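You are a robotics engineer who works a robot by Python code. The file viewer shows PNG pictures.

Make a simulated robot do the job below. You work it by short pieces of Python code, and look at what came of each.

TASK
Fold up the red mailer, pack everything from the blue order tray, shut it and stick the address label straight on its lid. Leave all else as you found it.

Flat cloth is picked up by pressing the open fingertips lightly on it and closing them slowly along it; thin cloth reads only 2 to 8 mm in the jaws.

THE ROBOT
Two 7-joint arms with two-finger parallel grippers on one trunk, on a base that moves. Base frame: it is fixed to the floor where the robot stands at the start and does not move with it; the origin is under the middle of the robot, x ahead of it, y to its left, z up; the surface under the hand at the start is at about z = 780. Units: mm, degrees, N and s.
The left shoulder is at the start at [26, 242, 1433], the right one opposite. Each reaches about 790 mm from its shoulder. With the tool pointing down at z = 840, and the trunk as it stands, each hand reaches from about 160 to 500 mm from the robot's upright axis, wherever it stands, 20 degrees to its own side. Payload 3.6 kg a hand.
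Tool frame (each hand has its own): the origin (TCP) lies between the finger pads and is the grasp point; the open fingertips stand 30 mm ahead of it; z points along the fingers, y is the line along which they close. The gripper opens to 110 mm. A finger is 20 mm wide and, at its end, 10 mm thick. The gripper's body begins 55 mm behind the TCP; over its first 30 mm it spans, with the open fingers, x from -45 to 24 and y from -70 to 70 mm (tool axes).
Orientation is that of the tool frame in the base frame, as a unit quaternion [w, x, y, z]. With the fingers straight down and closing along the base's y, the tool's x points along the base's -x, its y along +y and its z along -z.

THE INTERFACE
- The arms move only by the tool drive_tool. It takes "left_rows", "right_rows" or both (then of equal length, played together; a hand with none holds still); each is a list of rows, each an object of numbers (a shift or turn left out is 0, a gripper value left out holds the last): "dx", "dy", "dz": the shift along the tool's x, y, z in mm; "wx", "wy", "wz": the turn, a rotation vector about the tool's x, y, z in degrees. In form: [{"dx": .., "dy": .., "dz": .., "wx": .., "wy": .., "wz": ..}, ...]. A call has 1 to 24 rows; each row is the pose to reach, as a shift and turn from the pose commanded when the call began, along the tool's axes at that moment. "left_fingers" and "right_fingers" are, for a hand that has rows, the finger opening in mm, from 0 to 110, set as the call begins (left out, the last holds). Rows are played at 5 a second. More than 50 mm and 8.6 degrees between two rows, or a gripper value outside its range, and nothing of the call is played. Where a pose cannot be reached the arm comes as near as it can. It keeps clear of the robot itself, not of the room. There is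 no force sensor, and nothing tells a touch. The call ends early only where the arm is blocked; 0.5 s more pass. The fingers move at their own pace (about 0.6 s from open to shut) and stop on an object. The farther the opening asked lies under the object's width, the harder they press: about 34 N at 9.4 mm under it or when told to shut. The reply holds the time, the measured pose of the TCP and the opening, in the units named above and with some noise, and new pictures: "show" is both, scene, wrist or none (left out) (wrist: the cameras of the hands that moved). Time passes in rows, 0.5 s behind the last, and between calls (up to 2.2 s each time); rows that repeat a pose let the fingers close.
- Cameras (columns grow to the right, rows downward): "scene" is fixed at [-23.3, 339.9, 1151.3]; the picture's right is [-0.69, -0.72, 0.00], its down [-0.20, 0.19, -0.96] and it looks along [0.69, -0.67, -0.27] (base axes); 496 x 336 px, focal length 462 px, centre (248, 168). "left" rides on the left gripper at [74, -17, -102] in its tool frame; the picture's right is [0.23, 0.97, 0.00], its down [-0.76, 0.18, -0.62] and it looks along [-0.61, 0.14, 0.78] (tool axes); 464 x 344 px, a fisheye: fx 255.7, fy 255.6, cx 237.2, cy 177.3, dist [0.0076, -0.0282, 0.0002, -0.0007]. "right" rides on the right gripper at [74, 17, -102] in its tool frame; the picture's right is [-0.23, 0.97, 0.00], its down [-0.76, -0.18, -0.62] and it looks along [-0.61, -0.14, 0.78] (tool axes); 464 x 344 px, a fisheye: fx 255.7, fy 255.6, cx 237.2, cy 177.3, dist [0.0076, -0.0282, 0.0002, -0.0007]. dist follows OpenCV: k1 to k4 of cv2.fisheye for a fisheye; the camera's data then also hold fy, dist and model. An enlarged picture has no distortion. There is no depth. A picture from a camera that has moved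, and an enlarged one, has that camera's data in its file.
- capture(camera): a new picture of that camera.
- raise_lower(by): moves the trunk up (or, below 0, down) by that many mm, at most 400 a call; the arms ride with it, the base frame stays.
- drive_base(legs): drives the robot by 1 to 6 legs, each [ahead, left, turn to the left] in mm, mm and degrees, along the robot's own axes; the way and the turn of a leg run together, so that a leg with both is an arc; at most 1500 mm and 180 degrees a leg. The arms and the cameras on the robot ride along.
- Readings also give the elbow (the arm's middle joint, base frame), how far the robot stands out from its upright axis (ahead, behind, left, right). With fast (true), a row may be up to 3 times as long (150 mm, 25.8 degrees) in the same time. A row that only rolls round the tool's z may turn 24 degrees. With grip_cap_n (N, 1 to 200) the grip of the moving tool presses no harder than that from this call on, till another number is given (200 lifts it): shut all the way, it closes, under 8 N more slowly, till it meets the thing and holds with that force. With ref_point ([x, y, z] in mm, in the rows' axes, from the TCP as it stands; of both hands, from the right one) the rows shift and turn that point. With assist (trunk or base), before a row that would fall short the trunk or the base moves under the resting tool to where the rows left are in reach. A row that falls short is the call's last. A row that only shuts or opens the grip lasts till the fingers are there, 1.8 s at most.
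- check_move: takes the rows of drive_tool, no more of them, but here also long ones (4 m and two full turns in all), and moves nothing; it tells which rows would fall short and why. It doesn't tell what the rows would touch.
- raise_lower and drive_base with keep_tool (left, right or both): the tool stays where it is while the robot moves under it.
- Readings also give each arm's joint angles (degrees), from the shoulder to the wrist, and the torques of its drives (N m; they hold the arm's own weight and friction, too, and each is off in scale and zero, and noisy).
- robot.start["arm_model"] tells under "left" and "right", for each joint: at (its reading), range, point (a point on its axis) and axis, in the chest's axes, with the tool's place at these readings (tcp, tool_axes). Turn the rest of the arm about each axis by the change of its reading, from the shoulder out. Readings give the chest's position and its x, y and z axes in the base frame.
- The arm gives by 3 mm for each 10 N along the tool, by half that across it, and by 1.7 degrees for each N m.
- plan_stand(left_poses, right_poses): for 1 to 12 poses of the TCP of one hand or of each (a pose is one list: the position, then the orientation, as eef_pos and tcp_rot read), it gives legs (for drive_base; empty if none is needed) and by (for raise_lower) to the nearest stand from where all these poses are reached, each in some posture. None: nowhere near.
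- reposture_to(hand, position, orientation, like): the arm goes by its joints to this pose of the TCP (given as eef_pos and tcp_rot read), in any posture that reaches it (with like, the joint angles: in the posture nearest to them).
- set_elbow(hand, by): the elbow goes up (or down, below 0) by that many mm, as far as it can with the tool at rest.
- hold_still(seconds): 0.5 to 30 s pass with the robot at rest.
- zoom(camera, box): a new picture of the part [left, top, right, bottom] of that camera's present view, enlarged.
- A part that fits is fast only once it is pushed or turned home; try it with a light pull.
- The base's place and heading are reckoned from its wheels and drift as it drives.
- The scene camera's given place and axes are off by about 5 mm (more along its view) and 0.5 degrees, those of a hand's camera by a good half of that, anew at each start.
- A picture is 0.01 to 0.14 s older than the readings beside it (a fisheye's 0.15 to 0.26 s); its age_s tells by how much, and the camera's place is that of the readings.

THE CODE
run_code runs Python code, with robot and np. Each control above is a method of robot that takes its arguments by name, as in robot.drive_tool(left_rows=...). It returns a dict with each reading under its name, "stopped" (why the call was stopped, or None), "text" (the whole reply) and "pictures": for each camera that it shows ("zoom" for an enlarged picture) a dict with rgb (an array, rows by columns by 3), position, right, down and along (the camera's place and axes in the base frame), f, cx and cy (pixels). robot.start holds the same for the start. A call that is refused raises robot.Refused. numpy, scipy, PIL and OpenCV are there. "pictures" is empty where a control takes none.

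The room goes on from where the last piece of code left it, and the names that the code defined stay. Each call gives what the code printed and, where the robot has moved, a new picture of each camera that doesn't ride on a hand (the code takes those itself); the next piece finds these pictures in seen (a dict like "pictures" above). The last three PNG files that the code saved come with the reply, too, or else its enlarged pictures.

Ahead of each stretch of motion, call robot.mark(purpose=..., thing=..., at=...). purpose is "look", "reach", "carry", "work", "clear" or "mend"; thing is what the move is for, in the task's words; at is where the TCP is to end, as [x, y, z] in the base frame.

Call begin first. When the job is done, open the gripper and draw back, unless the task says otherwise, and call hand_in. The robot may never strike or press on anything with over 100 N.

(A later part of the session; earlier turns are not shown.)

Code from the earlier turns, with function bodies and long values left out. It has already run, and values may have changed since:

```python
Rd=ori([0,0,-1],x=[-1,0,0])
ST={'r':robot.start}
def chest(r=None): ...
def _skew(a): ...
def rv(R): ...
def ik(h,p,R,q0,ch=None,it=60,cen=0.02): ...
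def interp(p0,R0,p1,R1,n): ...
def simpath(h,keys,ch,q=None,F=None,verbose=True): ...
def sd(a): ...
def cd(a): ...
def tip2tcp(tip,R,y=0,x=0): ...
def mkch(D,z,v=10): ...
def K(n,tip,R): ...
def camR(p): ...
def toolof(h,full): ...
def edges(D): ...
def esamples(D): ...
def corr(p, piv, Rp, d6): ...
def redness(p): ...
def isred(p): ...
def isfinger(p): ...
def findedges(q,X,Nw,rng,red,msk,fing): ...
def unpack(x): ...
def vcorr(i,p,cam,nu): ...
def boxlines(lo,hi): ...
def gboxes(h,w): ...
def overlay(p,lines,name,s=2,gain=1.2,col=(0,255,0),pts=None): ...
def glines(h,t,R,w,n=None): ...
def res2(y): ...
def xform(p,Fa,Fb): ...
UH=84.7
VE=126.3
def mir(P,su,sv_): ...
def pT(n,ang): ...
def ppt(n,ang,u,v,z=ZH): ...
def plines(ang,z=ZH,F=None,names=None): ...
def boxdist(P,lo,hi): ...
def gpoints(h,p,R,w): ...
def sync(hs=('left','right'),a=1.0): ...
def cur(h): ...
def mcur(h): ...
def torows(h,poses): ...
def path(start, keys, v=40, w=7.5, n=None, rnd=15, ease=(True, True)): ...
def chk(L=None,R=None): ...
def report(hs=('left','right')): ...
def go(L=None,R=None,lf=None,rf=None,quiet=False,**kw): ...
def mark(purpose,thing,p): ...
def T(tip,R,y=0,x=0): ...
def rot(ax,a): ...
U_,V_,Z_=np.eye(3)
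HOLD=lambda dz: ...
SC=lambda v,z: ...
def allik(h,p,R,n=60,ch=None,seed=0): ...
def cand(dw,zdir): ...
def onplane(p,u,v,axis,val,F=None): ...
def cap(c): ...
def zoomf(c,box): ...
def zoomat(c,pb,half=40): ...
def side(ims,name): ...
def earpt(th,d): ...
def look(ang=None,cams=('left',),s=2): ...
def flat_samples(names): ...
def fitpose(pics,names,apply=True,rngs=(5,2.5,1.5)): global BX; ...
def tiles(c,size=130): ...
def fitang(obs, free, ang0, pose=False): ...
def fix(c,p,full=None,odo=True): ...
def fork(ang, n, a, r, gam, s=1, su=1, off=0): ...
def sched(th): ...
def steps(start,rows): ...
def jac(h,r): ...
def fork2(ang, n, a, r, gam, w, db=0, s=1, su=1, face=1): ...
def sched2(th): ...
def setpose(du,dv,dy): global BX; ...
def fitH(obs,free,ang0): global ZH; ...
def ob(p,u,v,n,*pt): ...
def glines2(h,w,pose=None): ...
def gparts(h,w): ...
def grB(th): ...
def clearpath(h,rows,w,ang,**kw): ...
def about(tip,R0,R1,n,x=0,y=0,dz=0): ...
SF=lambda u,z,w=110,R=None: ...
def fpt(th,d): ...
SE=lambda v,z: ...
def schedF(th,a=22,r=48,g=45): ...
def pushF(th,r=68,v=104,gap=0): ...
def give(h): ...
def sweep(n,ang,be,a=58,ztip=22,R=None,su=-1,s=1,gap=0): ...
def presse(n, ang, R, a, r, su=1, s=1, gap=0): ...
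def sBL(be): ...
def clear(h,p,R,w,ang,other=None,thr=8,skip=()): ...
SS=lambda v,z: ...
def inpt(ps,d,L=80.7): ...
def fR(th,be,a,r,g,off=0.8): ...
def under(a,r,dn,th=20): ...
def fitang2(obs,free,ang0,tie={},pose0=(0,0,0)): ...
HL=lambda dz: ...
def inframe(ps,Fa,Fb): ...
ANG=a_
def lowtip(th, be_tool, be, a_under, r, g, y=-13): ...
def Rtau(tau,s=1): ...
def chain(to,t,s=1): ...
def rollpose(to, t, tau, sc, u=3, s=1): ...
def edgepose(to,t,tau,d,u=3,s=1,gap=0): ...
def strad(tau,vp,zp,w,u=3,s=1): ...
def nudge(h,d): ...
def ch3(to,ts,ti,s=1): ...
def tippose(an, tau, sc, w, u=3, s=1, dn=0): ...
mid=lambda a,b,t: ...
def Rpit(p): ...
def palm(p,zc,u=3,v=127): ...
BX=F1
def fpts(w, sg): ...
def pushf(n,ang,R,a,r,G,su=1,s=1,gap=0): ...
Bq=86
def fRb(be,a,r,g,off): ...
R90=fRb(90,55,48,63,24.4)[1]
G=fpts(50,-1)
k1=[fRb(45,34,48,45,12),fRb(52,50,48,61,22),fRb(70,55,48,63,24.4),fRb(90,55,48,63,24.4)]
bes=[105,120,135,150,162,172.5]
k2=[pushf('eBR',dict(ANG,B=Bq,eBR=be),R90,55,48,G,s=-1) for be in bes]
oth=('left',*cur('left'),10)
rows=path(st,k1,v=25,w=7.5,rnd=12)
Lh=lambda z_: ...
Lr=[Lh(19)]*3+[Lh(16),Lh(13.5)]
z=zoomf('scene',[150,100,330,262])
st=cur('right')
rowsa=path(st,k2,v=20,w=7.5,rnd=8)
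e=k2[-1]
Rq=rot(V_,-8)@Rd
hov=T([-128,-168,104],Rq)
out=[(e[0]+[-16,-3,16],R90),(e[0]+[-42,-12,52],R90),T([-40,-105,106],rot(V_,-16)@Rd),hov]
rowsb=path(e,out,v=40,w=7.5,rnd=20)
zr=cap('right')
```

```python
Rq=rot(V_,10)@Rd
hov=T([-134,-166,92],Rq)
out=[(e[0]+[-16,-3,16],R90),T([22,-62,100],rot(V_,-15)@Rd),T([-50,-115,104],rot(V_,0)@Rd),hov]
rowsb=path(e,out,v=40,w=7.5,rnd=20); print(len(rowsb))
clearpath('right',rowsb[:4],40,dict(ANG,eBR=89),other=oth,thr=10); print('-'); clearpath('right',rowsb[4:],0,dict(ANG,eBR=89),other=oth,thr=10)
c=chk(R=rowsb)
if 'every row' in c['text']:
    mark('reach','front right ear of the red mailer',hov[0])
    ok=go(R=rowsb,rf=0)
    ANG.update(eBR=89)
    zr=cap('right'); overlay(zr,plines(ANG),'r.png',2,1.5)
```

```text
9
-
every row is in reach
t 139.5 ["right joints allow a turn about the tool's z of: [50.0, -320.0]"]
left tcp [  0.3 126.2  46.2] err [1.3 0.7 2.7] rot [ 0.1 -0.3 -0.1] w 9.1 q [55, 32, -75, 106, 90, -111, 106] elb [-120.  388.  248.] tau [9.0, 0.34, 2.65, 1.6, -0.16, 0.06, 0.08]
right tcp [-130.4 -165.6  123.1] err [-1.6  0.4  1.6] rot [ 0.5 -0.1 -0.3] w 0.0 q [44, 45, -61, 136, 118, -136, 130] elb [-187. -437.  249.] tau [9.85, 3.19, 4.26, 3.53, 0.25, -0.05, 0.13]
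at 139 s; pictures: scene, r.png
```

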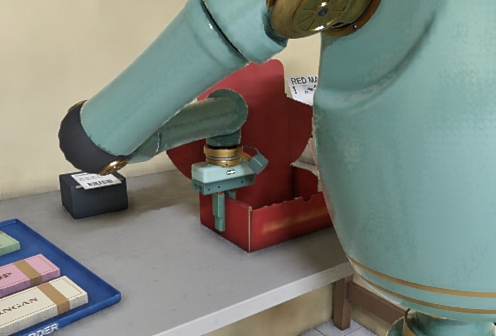

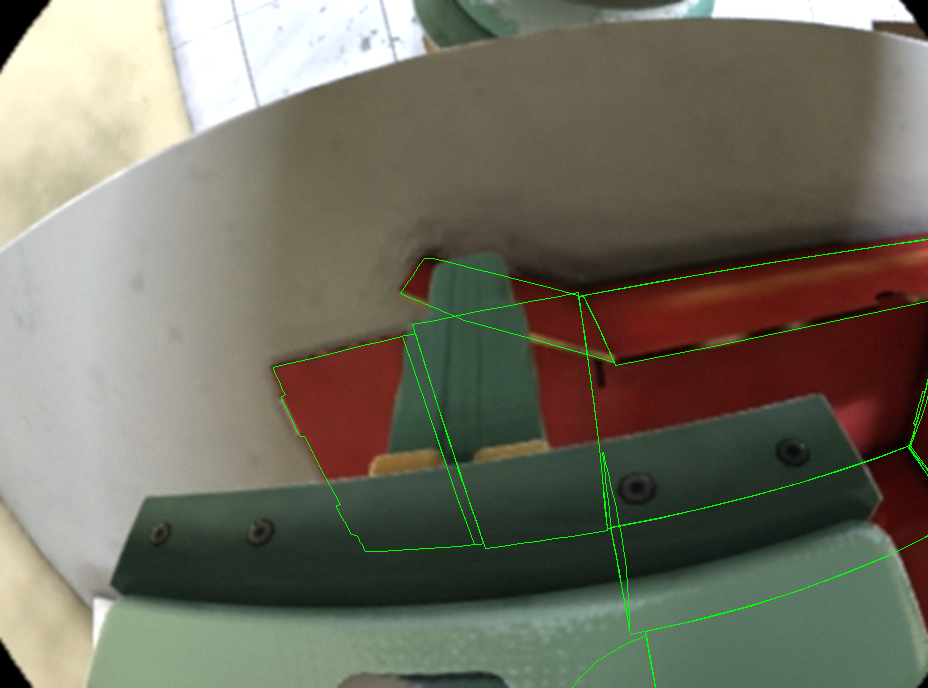

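```python
st=cur('right')
R6=rot(V_,5)@Rd
sw=lambda be,R=Rd,gap=0,zt=26: sweep('eFR',ANG,be,a=57,ztip=zt,R=R,su=-1,s=-1,gap=gap)
s0=sw(-26,R6,7)
pre=[(s0[0]+[-2,0,42],rot(V_,8)@Rd),s0]
bes=[-20,0,22,45,68,90,112,135,155,173]
ks=[sw(be,rot(V_,max(0,4-(be+20)/15))@Rd) for be in bes]
rows=path(st,pre+ks,v=27,w=7.5,rnd=8); print(len(rows),steps(st,rows))
for kk,be in zip(pre+ks,[-26,-26]+bes): print(be,kk[0].round(1),clear('right',*kk,0,dict(ANG,eFR=be),other=oth,thr=9))
clearpath('right',rows[:5],0,ANG,thr=5)
c=chk(R=rows)
if 'every row' in c['text']:
    mark('work','front right ear of the red mailer',ks[-1][0])
    ok=go(R=rows)
    zr=cap('right'); overlay(zr,plines(dict(ANG,eFR=173)),'r.png',2,1.8)
```

```text
13 (np.float64(25.891930221181905), np.float64(1.9729198946710402))
-26 [-140.  -163.5   97.9] {}
-26 [-138.  -163.5   55.9] {('f-', 'eFR'): 7.4}
-20 [-126.6 -171.7   55.9] {('f+', 'eFR'): 5.0, ('f-', 'eFR'): 1.0}
0 [-104.9 -183.3   56. ] {('f+', 'eFR'): 0.6, ('f-', 'eFR'): 1.0}
22 [ -84.6 -187.    56. ] {('f+', 'eFR'): -0.5, ('f-', 'eFR'): 5.4}
45 [ -61.3 -181.1   56. ] {('f+', 'eFR'): -1.5, ('f-', 'eFR'): 8.9}
68 [ -41.8 -165.9   56. ] {('f+', 'eFR'): -0.8}
90 [ -30.3 -142.7   56. ] {('f+', 'eFR'): -0.1}
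112 [ -28.1 -120.8   56. ] {('f+', 'eFR'): -0.9}
135 [-36.1 -96.9  56. ] {('f+', 'eFR'): -1.2, ('f-', 'eFR'): 6.5}
155 [-50.7 -80.4  56. ] {('f+', 'eFR'): -1.1, ('f-', 'eFR'): 3.6}
173 [-68.  -71.2  56. ] {('f+', 'F'): 7.5, ('f-', 'F'): 7.5, ('f+', 'eFR'): 0.2, ('f-', 'eFR'): 1.0}
3 [-127. -171.   56.] {('f+', 'eFR'): 0.6, ('f-', 'eFR'): -4.0}
4 [-105. -183.   56.] {('f+', 'eFR'): -4.0, ('f-', 'eFR'): -0.0}
every row is in reach
t 142.4 ["right joints allow a turn about the tool's z of: [50.0, -290.0]"]
left tcp [  0.3 126.2  46.2] err [1.3 0.7 2.7] rot [ 0.1 -0.3  0. ] w 9.1 q [55, 32, -75, 106, 90, -111, 106] elb [-120.  388.  248.] tau [8.61, 1.14, 2.59, 1.34, -0.2, 0.17, -0.15]
right tcp [-67.2 -71.   57.7] err [0.7 0.3 1.7] rot [ 0.1 -0.1 -0.1] w 0.0 q [38, 22, -62, 116, 92, -138, 123] elb [-179. -328.  180.] tau [9.72, -0.78, 3.74, 5.1, 0.18, 0.18, 0.06]
at 142 s; pictures: scene, r.png
```

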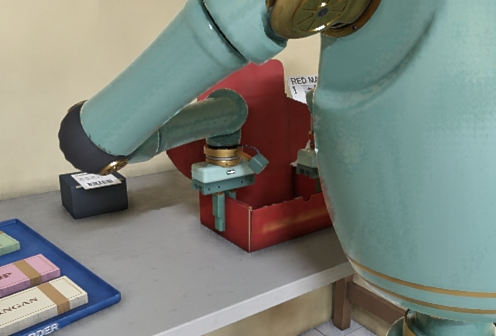

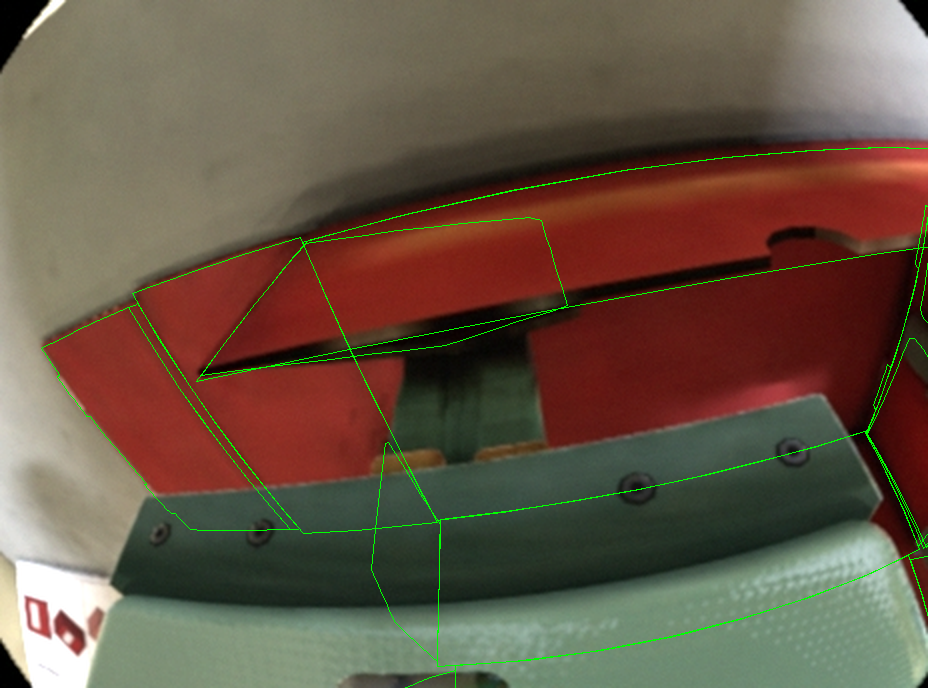

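```python
st=cur('right')
def rollbox(ps,deg,piv=np.array([0,130.,0])):
    R=rot(U_,-deg); return (piv+R@(ps[0]-piv),R@ps[1])
preR=T([3,-319,17],Rtau(40,-1))
keys=[sw(150,zt=34),T([-32,-108,102],Rtau(2,-1)),T([-15,-185,116],Rtau(16,-1)),T([3,-305,80],Rtau(35,-1)),preR]
rows=path(st,keys,v=42,w=7.5,rnd=22); n=len(rows); print(n,steps(st,rows))
ANG.update(eFR=89,eBR=89)
clearpath('right',rows,0,ANG,other=oth,thr=10)
L0=cur('left'); Lp=(L0[0]+[0,0,2],L0[1])
Lr=[L0]*(n-4)+[rollbox(Lp,d) for d in (1,3,5,6)]
print([r_[0].round() for r_ in rows[-5:]])
c=chk(Lr,rows)
if 'every row' in c['text']:
    mark('reach','right side wall of the red mailer',preR[0])
    ok=go(L=Lr,R=rows)
    def tilted(deg,ang,names=None): return [BX.w(np.array([rollbox((q,Rd),deg)[0] for q in BX.l(L)])) for L in plines(ang,names=names)]
    zr=cap('right'); overlay(zr,tilted(6,ANG),'r.png',2,1.5)
    z=zoomf('scene',[170,130,330,262]); overlay(z,tilted(6,ANG),'s.png',2,1.3)
```

```text
11 (np.float64(41.97115811353987), np.float64(6.761906678019282))
[array([  -5., -262.,  123.]), array([   0., -301.,  111.]), array([   3., -328.,   83.]), array([   3., -335.,   54.]), array([   3., -338.,   40.])]
every row is in reach
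t 145.2 ["left joints allow a turn about the tool's z of: [270.0, -70.0]", "right joints allow a turn about the tool's z of: [150.0, -230.0]"]
left tcp [ -1.  130.9  45.6] err [ 0.   0.6 -0.1] rot [ 0.4 -0.3 -0.3] w 9.1 q [52, 35, -71, 108, 88, -104, 100] elb [-136.  408.  244.] tau [10.03, 1.89, 3.14, 2.29, -0.05, -0.15, 0.08]
right tcp [   4.5 -337.1   38. ] err [ 1.5  1.1 -2. ] rot [0.6 0.2 0. ] w 0.0 q [15, 37, 1, 85, 117, -119, 39] elb [-282. -419.  187.] tau [9.63, 8.61, 3.82, 5.59, 0.53, 0.3, 0.14]
at 145 s; pictures: scene, r.png, s.png
```

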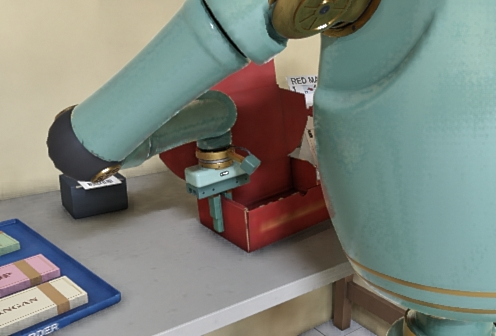

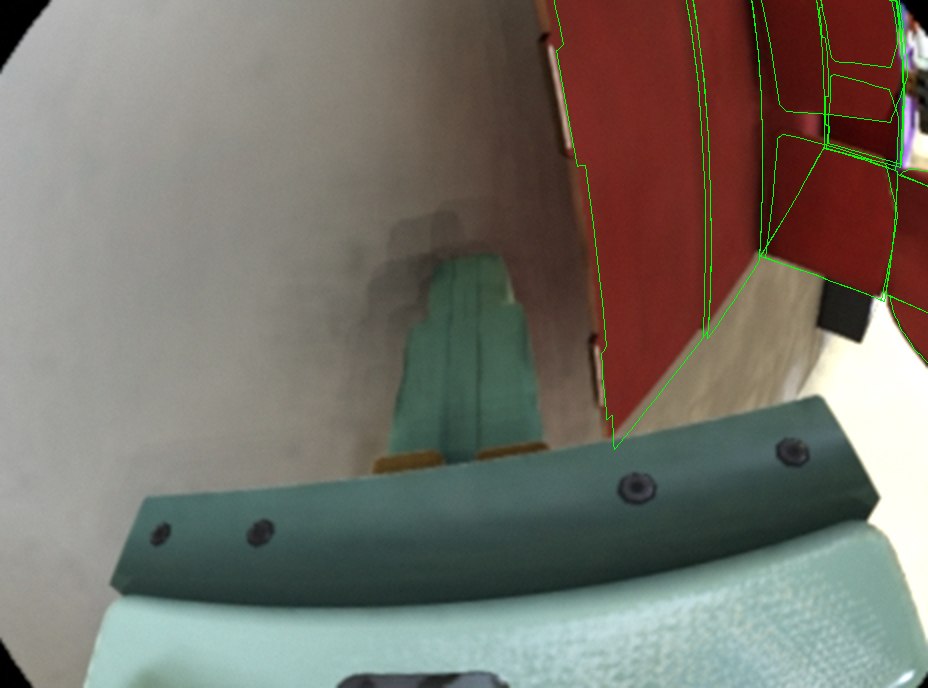

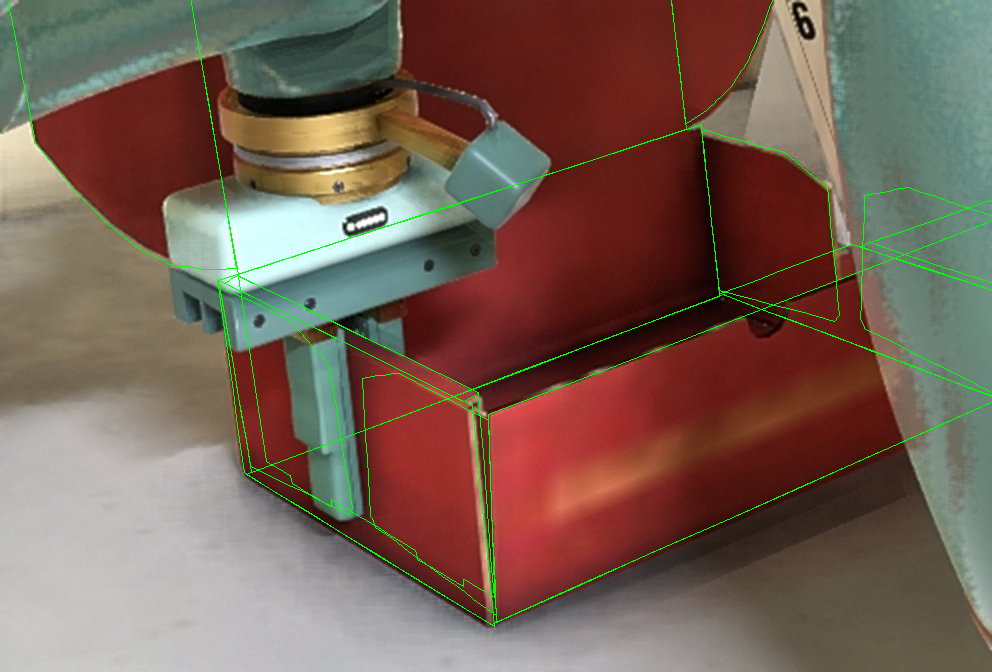

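```python
zr=zoomf('right',[330,0,464,170]); overlay(zr,tilted(6,ANG,['floor','eBR','eFR','oR']),'r.png',2,2.6)
zr1=cap('right')
# edge height from two corner points
for (u_,v_,uu) in ((611/2,434/2,78.4),(551/2,39/2,-59)):
    print(onplane(zr1,u_,v_,0,uu).round(1))
zw=zoomf('left',[0,40,200,240]); overlay(zw,tilted(6,ANG,['floor','eBR','eFR','oR']),'w.png',2,2.2)
```

```text
[  78.4 -292.    40.7]
[ -59.  -271.2   18.9]
at 145 s; pictures: r.png, w.png
```

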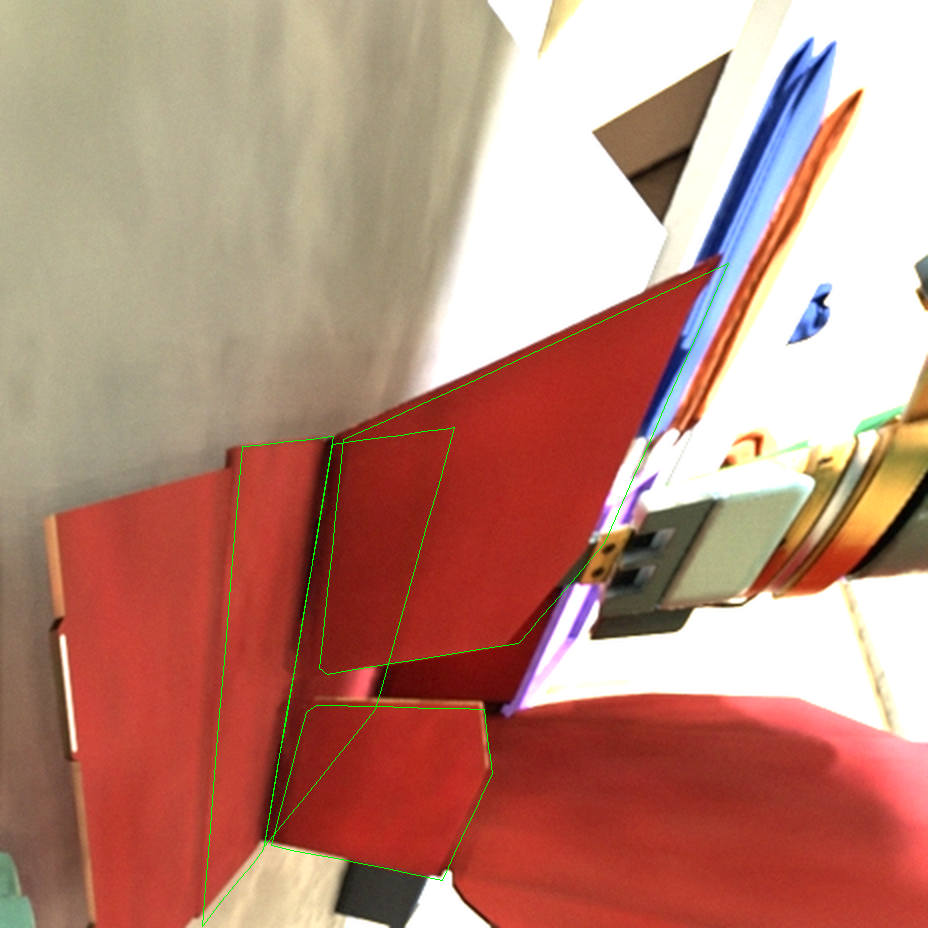

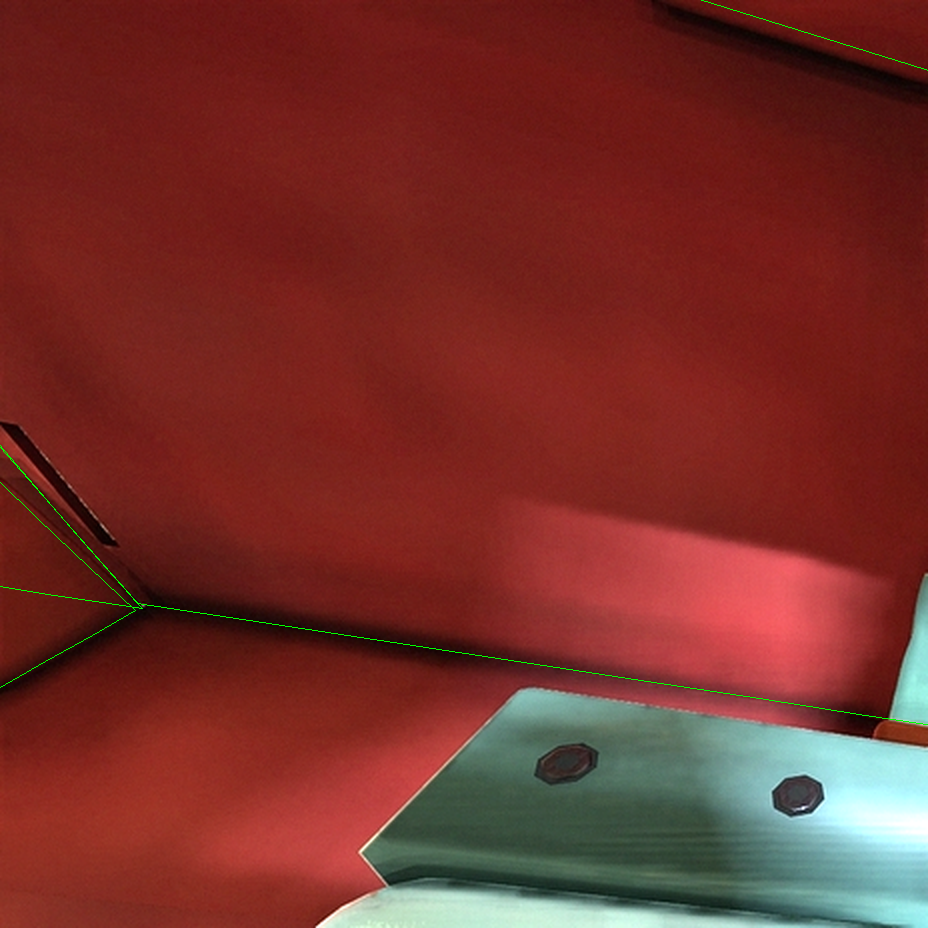

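```python
st=cur('right')
ep=lambda to,t,d,gap=0: edgepose(to,t,40,d,s=-1,gap=gap)
rp=lambda to,t,tau,sc: rollpose(to,t,tau,sc,s=-1)
kA=[ep(9.5,2,23,4),ep(12,4,23),ep(20,9,23),rp(32,13,40,57),rp(46,16,40,57),rp(59,22,39,57.5),rp(65,31,30,58),rp(66,40,17,59),tippose(ch3(65,50,45,-1),6,51,0,s=-1)]
for kk in kA: print(kk[0].round(1),(kk[0]+kk[1]@[0,0,30]).round(1))
rows=path(st,kA,v=24,w=7.5,rnd=8); print(len(rows),steps(st,rows))
Lr=[rollbox(Lp,6)]*2+[rollbox(Lp,d) for d in (5,3,1)]+[L0]
clearpath('right',rows,0,ANG,other=oth,thr=8,skip=('iR','sR','oR'))
c=chk(Lr,rows)
if 'every row' in c['text']:
    mark('work','right side wall of the red mailer',kA[-1][0])
    ok=go(L=Lr,R=rows)
    ANG.update(ch3(65,50,45,-1))
    zr=cap('right'); overlay(zr,plines(ANG),'r.png',2,1.5)
    z=zoomf('scene',[170,130,330,262]); overlay(z,plines(ANG),'s.png',2,1.3)
```

```text
[   3.  -312.5   30.4] [   3.  -293.2    7.4]
[   3.  -306.1   45.8] [   3.  -286.8   22.9]
[   3.  -290.5   80.8] [   3.  -271.2   57.8]
[   3.  -261.9  115.3] [   3.  -242.6   92.3]
[   3.  -229.2  140.4] [   3.  -209.9  117.4]
[   3.  -186.8  154. ] [   3.  -168.   130.7]
[   3.  -152.1  152.8] [   3.  -137.1  126.8]
[   3.  -130.   144.6] [   3.  -121.2  115.9]
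[   3.  -117.8  134.3] [   3.  -114.7  104.5]
16 (np.float64(22.81409664958665), np.float64(7.129405158497718))
0 [   3. -331.   37.] {('f-', 'table'): 7.8}
1 [   3. -316.   32.] {('f-', 'table'): 2.5}
every row is in reach
t 148.8 ["left joints allow a turn about the tool's z of: [270.0, -60.0]", "right joints allow a turn about the tool's z of: [60.0, -300.0]"]
left tcp [  0.6 128.   47. ] err [1.6 2.5 3.5] rot [ 0.1 -0.4 -0.1] w 9.1 q [55, 32, -75, 106, 90, -111, 106] elb [-122.  390.  248.] tau [8.81, 0.67, 2.56, 2.83, 0.35, 0.23, 0.03]
right tcp [   3.1 -118.4  137.8] err [ 0.1 -0.6  3.5] rot [-0.  -0.1 -0.1] w 0.0 q [49, 30, -52, 115, 108, -135, 115] elb [-141. -371.  238.] tau [11.01, 2.05, 4.17, 2.92, -0.16, 0.01, 0.15]
at 149 s; pictures: scene, r.png, s.png
```

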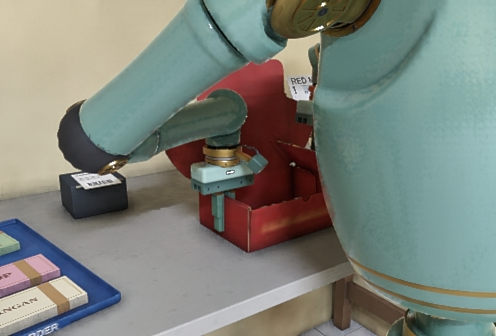

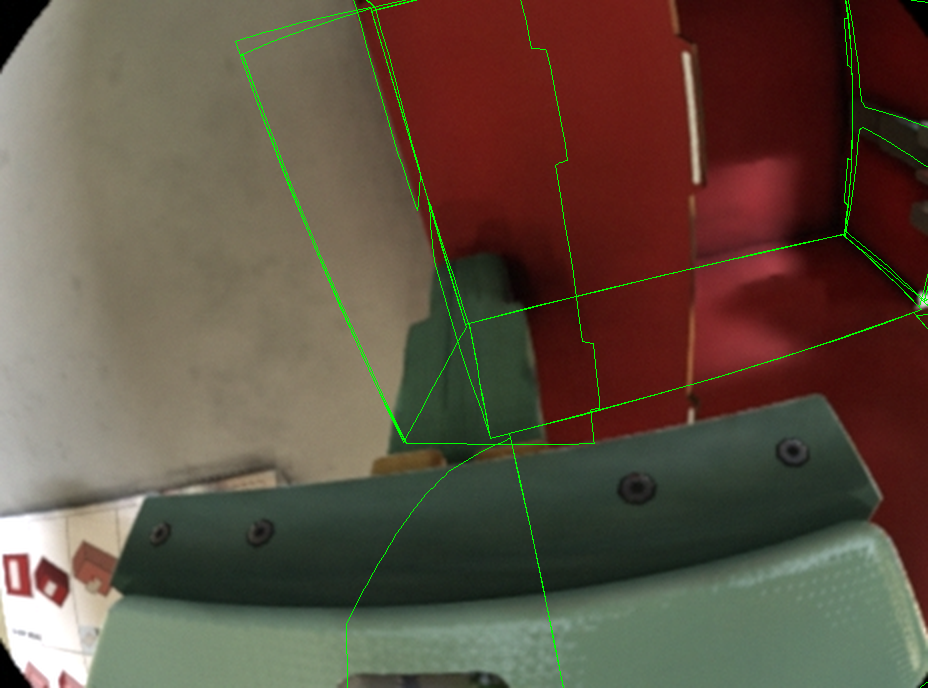

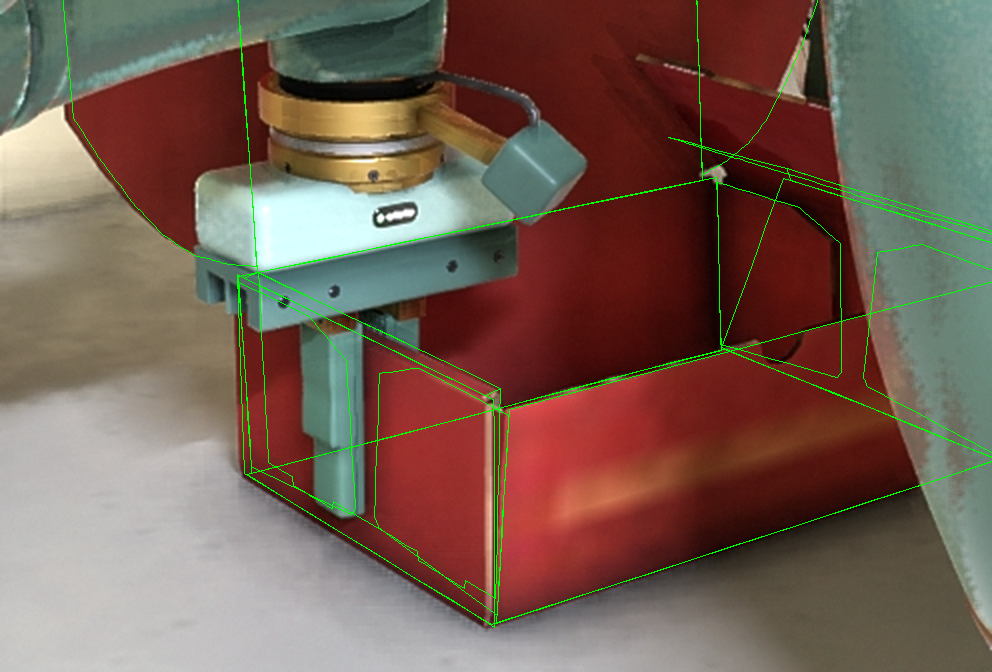

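```python
obs=[ob(z,638,59,'iR',78.4,-300,1.5),ob(z,688,70,'iR',44.5,-303,1),ob(zr,694,117,'iR',-44.5,-302.5,0.1),ob(zr,677,33,'iR',-61,-300,1.5),ob(zr,691,196,'iR',-28,-300,1.5),ob(zr,361,9,'oR',-86.7,-213.2,0.5),ob(z,489,624,'oL',-86.7,128.6,1.5),ob(z,489,407,'oL',-86.7,213.2,1.5),ob(z,241,473,'oL',86.7,128.6,1),ob(z,718,178,'B',167.3,-126.3,1.5)]
a1,F1=fitang2(obs,['oR','iR'],dict(ANG,oR=90,sR=20,iR=20),tie={'sR':'iR'})
for src in (cur,mcur):
    p,R=inframe(src('right'),BX,F1); Rp,tp=pT('iR',a1)
    print(p.round(1),[(Rp.T@(p+R@np.array([0,y,29.3])-tp)-[0,-219.8,0]).round(1) for y in (-8.5,0,8.5)])
zr2=zoomf('right',[150,0,380,200]); overlay(zr2,plines(a1,F=F1,names=['oR','sR','iR']),'r.png',2,1.8)
```

```text
{'oR': 90.3, 'iR': 22.2, 'du': -0.9, 'dv': 1.8, 'dyaw': -0.4} res [0.6 0.9 1.2 0.4 0.5 7.3 1.6 2.1 0.4 0.2]
[   4.7 -119.6  134.3] [array([ 4.8, -9. , -6.6]), array([  4.7, -15.6,  -1.3]), array([  4.7, -22.2,   4.1])]
[   4.9 -120.2  137.8] [array([  5. , -11.1,  -9.5]), array([  4.9, -17.6,  -4.1]), array([  4.9, -24.2,   1.3])]
at 149 s; pictures: r.png
```

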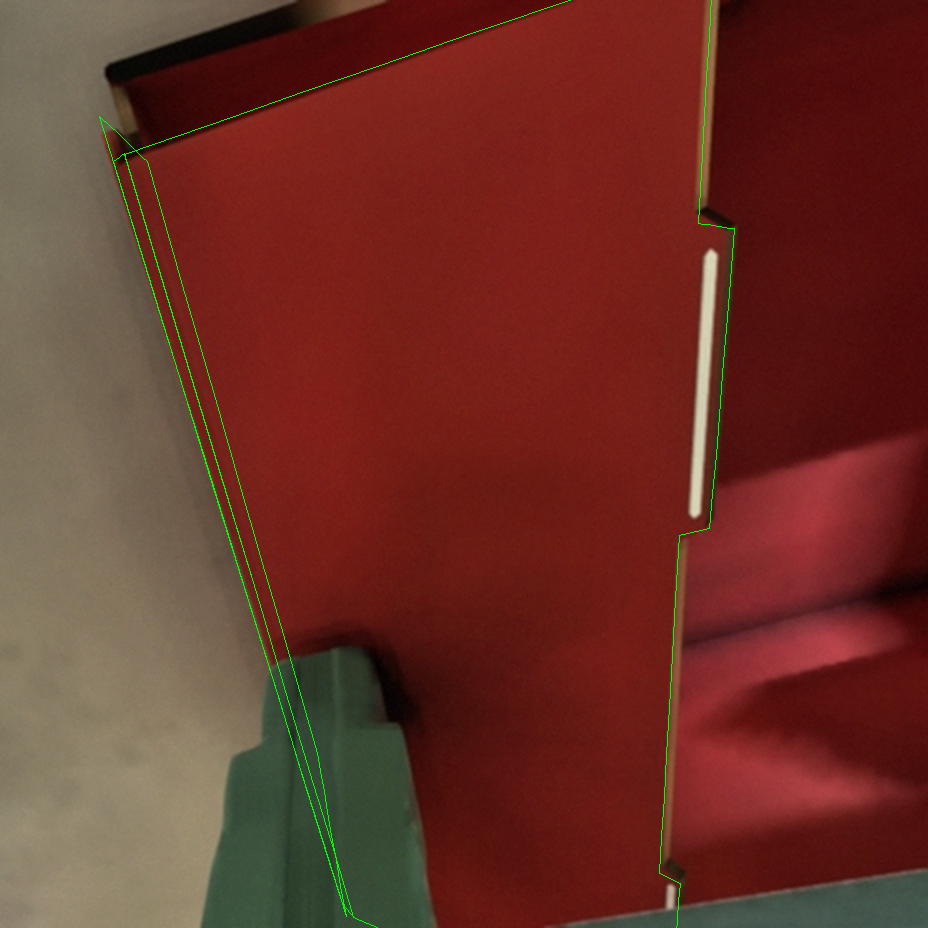

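```python
BX=F1; ANG.update(a1)
st=cur('right')
rows=[T([3,v,z_],Rtau(t,-1)) for v,z_,t in ((-113,103,4),(-108,99,1),(-105,91,0),(-104,79,0),(-105,66,0),(-108,54,0),(-111.5,47,0))]
print(steps(st,rows))
mark('work','right inner wall of the red mailer',rows[-1][0])
ok=go(R=rows,rf=64)
ANG.update(ch3(89,70,66,-1))
zr=cap('right'); overlay(zr,plines(ANG),'r.png',2,1.5)
z=zoomf('scene',[220,130,330,230]); overlay(z,plines(ANG),'s.png',2,1.6)
```

```text
(np.float64(13.038404810405298), np.float64(3.0000000000000004))
t 150.7 ["right joints allow a turn about the tool's z of: [60.0, -290.0]"]
left tcp [  0.6 126.2  47. ] err [1.6 2.5 3.5] rot [ 0.3 -0.4 -0.2] w 9.1 q [55, 32, -75, 107, 90, -111, 106] elb [-120.  386.  245.] tau [8.88, 0.46, 2.69, 2.23, 0.28, 0.23, -0.03]
right tcp [   3.5 -110.5   77.7] err [0.5 1.  0.7] rot [ 0.6 -0.1 -0.1] w 64.0 q [44, 26, -56, 109, 96, -134, 111] elb [-150. -350.  208.] tau [12.17, 1.48, 4.82, 3.98, -0.27, -0.16, 0.06]
at 151 s; pictures: scene, r.png, s.png
```

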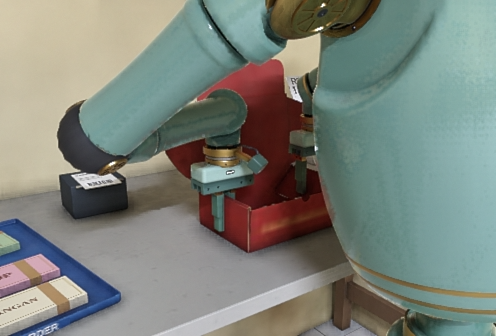

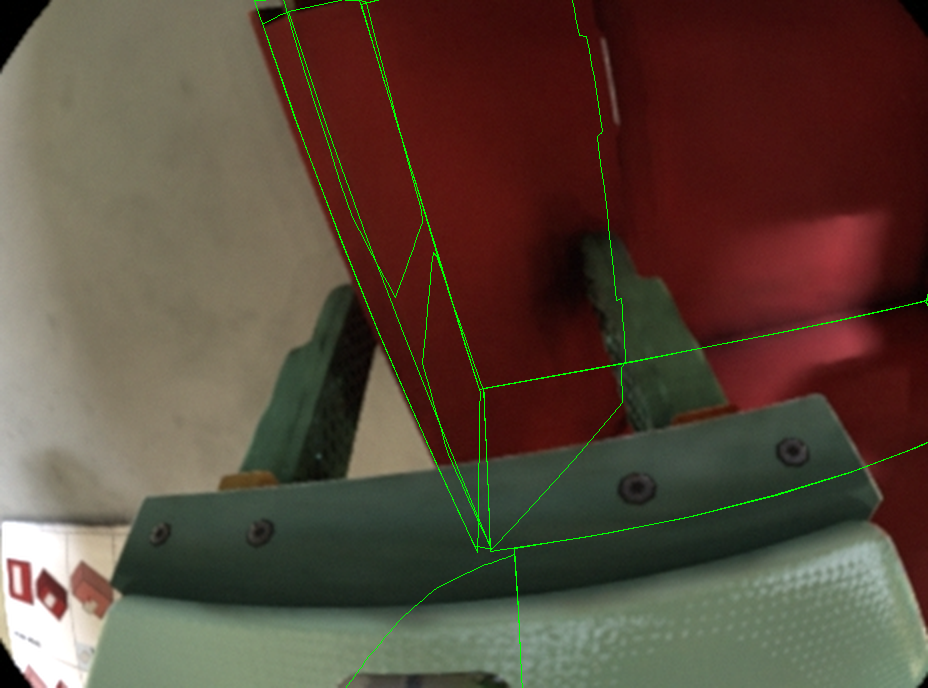

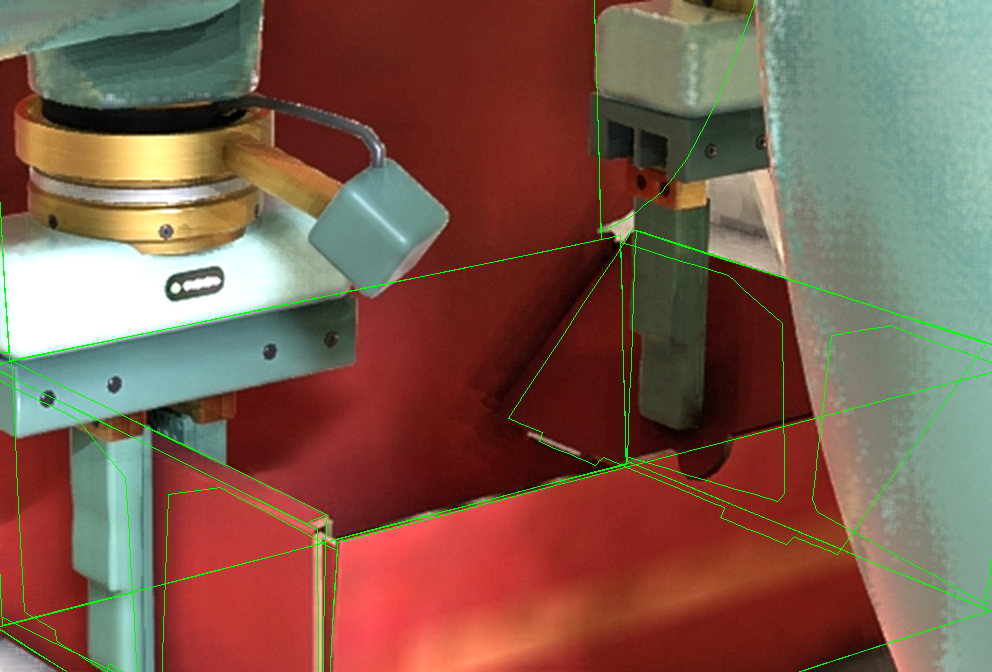

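```python
rows=[T([3,v,z_],Rd) for v,z_ in ((-117.5,37),(-122.5,29),(-125.3,23),(-125.5,20),(-125.5,19))]
ok=go(R=rows,rf=0,grip_cap_n=26)
w=ST['r']['right_grip_width']
zr=zoomf('right',[130,0,330,200]); overlay(zr,[],'r.png',2,2.2)
if ok and w<10.5 and give('right')<7:
    pr=lambda p,zc: palm(p,zc,3,-125.5)
    rows=[pr(2,99),pr(5,93),pr(9,87),pr(12,82),pr(12,77),pr(12,74),pr(12,74)]
    ok=go(R=rows,rf=0,grip_cap_n=13)
    zr=zoomf('right',[130,0,330,200]); overlay(zr,[],'w.png',2,2.2)
z=zoomf('scene',[262,140,330,215]); overlay(z,[],'s.png',2,1.8)
```

```text
t 152.1 ["right joints allow a turn about the tool's z of: [70.0, -270.0]"]
left tcp [ -0.9 124.4  46.8] err [0.1 0.7 3.3] rot [-0.1 -0.4 -0.2] w 9.2 q [55, 32, -75, 106, 90, -111, 106] elb [-123.  389.  248.] tau [8.5, 3.85, 2.96, 1.43, -0.37, -0.75, -0.07]
right tcp [   3.6 -121.2   52.3] err [0.6 4.3 3.3] rot [ 0.9  0.4 -0.1] w 25.2 q [39, 26, -53, 106, 89, -130, 103] elb [-168. -352.  195.] tau [11.69, 5.2, 4.92, 2.37, -1.12, -1.6, 0.08]
at 153 s; pictures: scene, r.png, s.png
```

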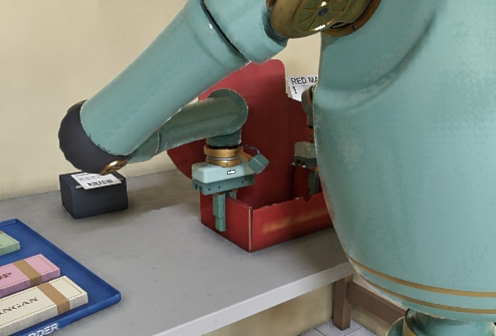

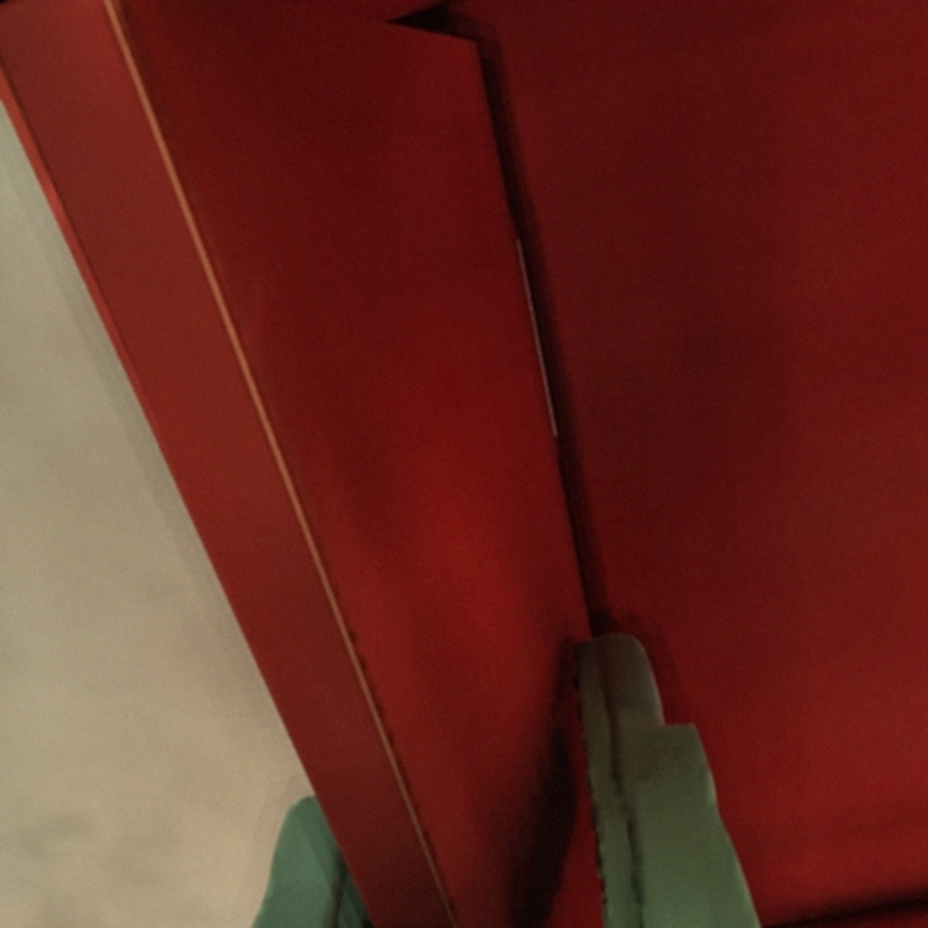

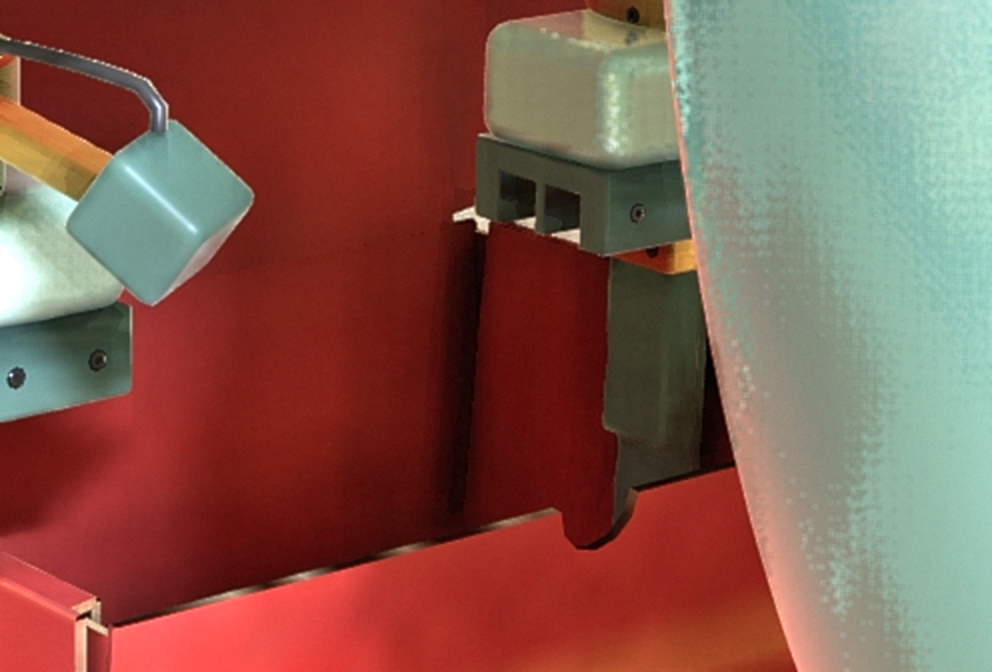

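```python
rows=[T([3,v,z_],Rd) for v,z_ in ((-124.5,22),(-124.5,25),(-125,25),(-125.3,25),(-125.3,24))]
ok=go(R=rows,rf=0,grip_cap_n=200)
zr=zoomf('right',[130,0,330,200]); overlay(zr,[],'r.png',2,2.2)
z=zoomf('scene',[262,140,330,215]); overlay(z,[],'s.png',2,1.8)
```

```text
t 154.1 ["right joints allow a turn about the tool's z of: [60.0, -270.0]"]
left tcp [  0.4 125.1  46.2] err [1.4 1.4 2.7] rot [ 0.  -0.3 -0.1] w 9.1 q [55, 32, -75, 107, 90, -111, 106] elb [-121.  388.  250.] tau [10.13, 1.18, 2.97, 1.63, 0.06, -0.31, -0.01]
right tcp [   4.1 -124.9   52.6] err [ 1.1  0.4 -1.4] rot [-0.2  0.1  0.2] w 8.8 q [40, 26, -54, 106, 90, -131, 105] elb [-168. -353.  195.] tau [13.3, -0.84, 5.07, 5.81, 0.44, 0.48, 0.14]
at 154 s; pictures: scene, r.png, s.png
```

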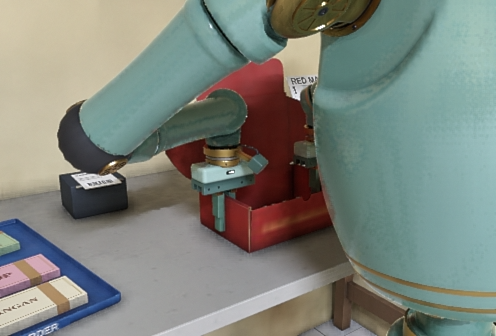

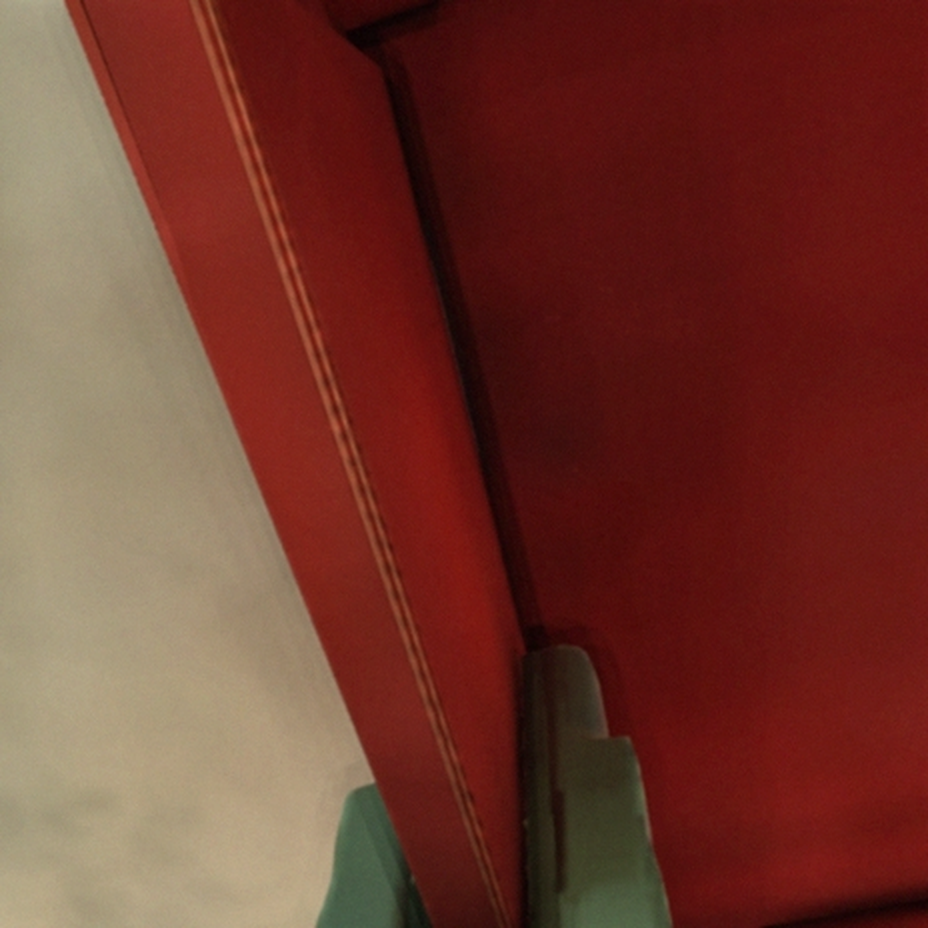

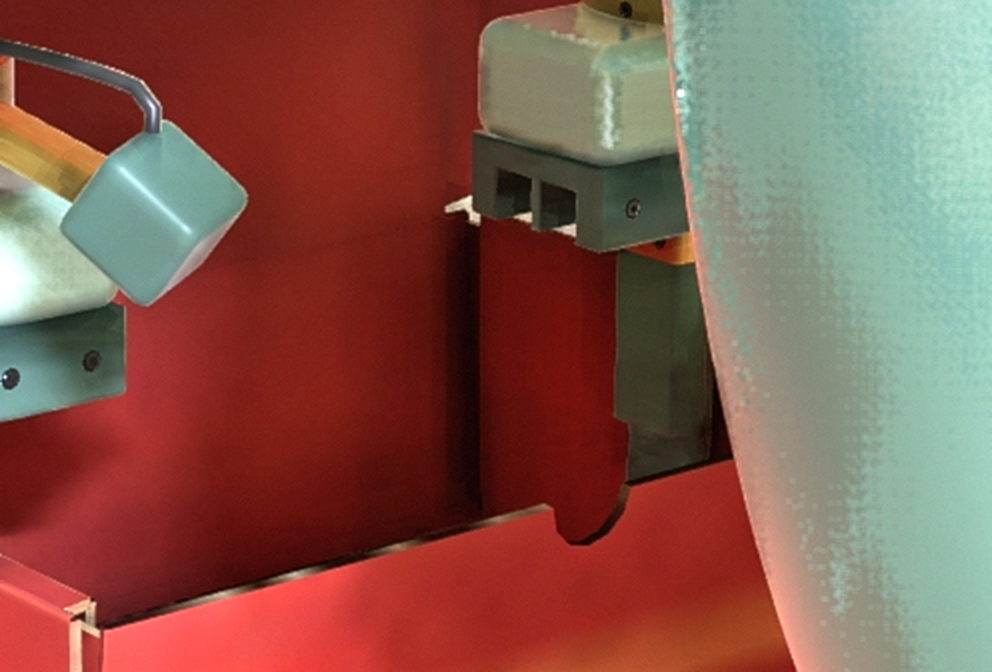

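```python
pr=lambda p,zc: palm(p,zc,3,-125.3)
rows=[pr(1.5,103),pr(5,95),pr(9,87),pr(12,81),pr(12,76),pr(12,73.5),pr(12,73.5)]
ok=go(R=rows,rf=0,grip_cap_n=13)
zr0=zoomf('right',[190,10,270,110]); a=overlay(zr0,[],None,1.6,3.0)
if ok:
    ok=go(R=[pr(12,79),pr(11,85),pr(9,91)],quiet=True)
    ok=go(R=[pr(6,98),pr(2,104),pr(0,107)],rf=26,grip_cap_n=200)
zr1=zoomf('right',[190,10,270,110]); b=overlay(zr1,[],None,1.6,3.0); side([a,b],'w.png')
zr=zoomf('right',[130,0,330,200]); overlay(zr,[],'r.png',2,2.2)
z=zoomf('scene',[262,140,330,215]); overlay(z,[],'s.png',2,1.8)
```

```text
t 155.5 ["right joints allow a turn about the tool's z of: [110.0, -280.0]"]
left tcp [ -1.9 125.4  46.2] err [-0.9  1.7  2.7] rot [ 0.1 -0.3 -0.1] w 9.1 q [55, 32, -75, 106, 90, -111, 106] elb [-122.  387.  251.] tau [8.97, 0.83, 2.59, 1.96, 0.38, 0.06, -0.06]
right tcp [   6.2 -124.7   35.2] err [ 3.2  0.6 11.1] rot [0.3 0.4 0.2] w 9.4 q [32, 27, -53, 111, 68, -119, 96] elb [-200. -358.  176.] tau [0.2, 2.24, -1.64, -0.77, 1.21, 0.66, 0.25]
t 157.5 ["right joints allow a turn about the tool's z of: [60.0, -270.0]"]
left tcp [ -2.  125.3  46.2] err [-1.   1.6  2.7] rot [ 0.  -0.2 -0.2] w 9.1 q [55, 32, -75, 107, 90, -111, 106] elb [-122.  389.  248.] tau [9.62, 1.01, 2.93, 1.79, -0.17, -0.08, 0.05]
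right tcp [   4.6 -125.3   53.1] err [1.6 0.  1.1] rot [ 0.7 -0.1  0.2] w 26.4 q [39, 26, -52, 107, 90, -131, 104] elb [-170. -350.  192.] tau [12.51, 0.44, 4.17, 5.39, 0.06, -0.18, 0.1]
at 157 s; pictures: scene, w.png, r.png, s.png
```

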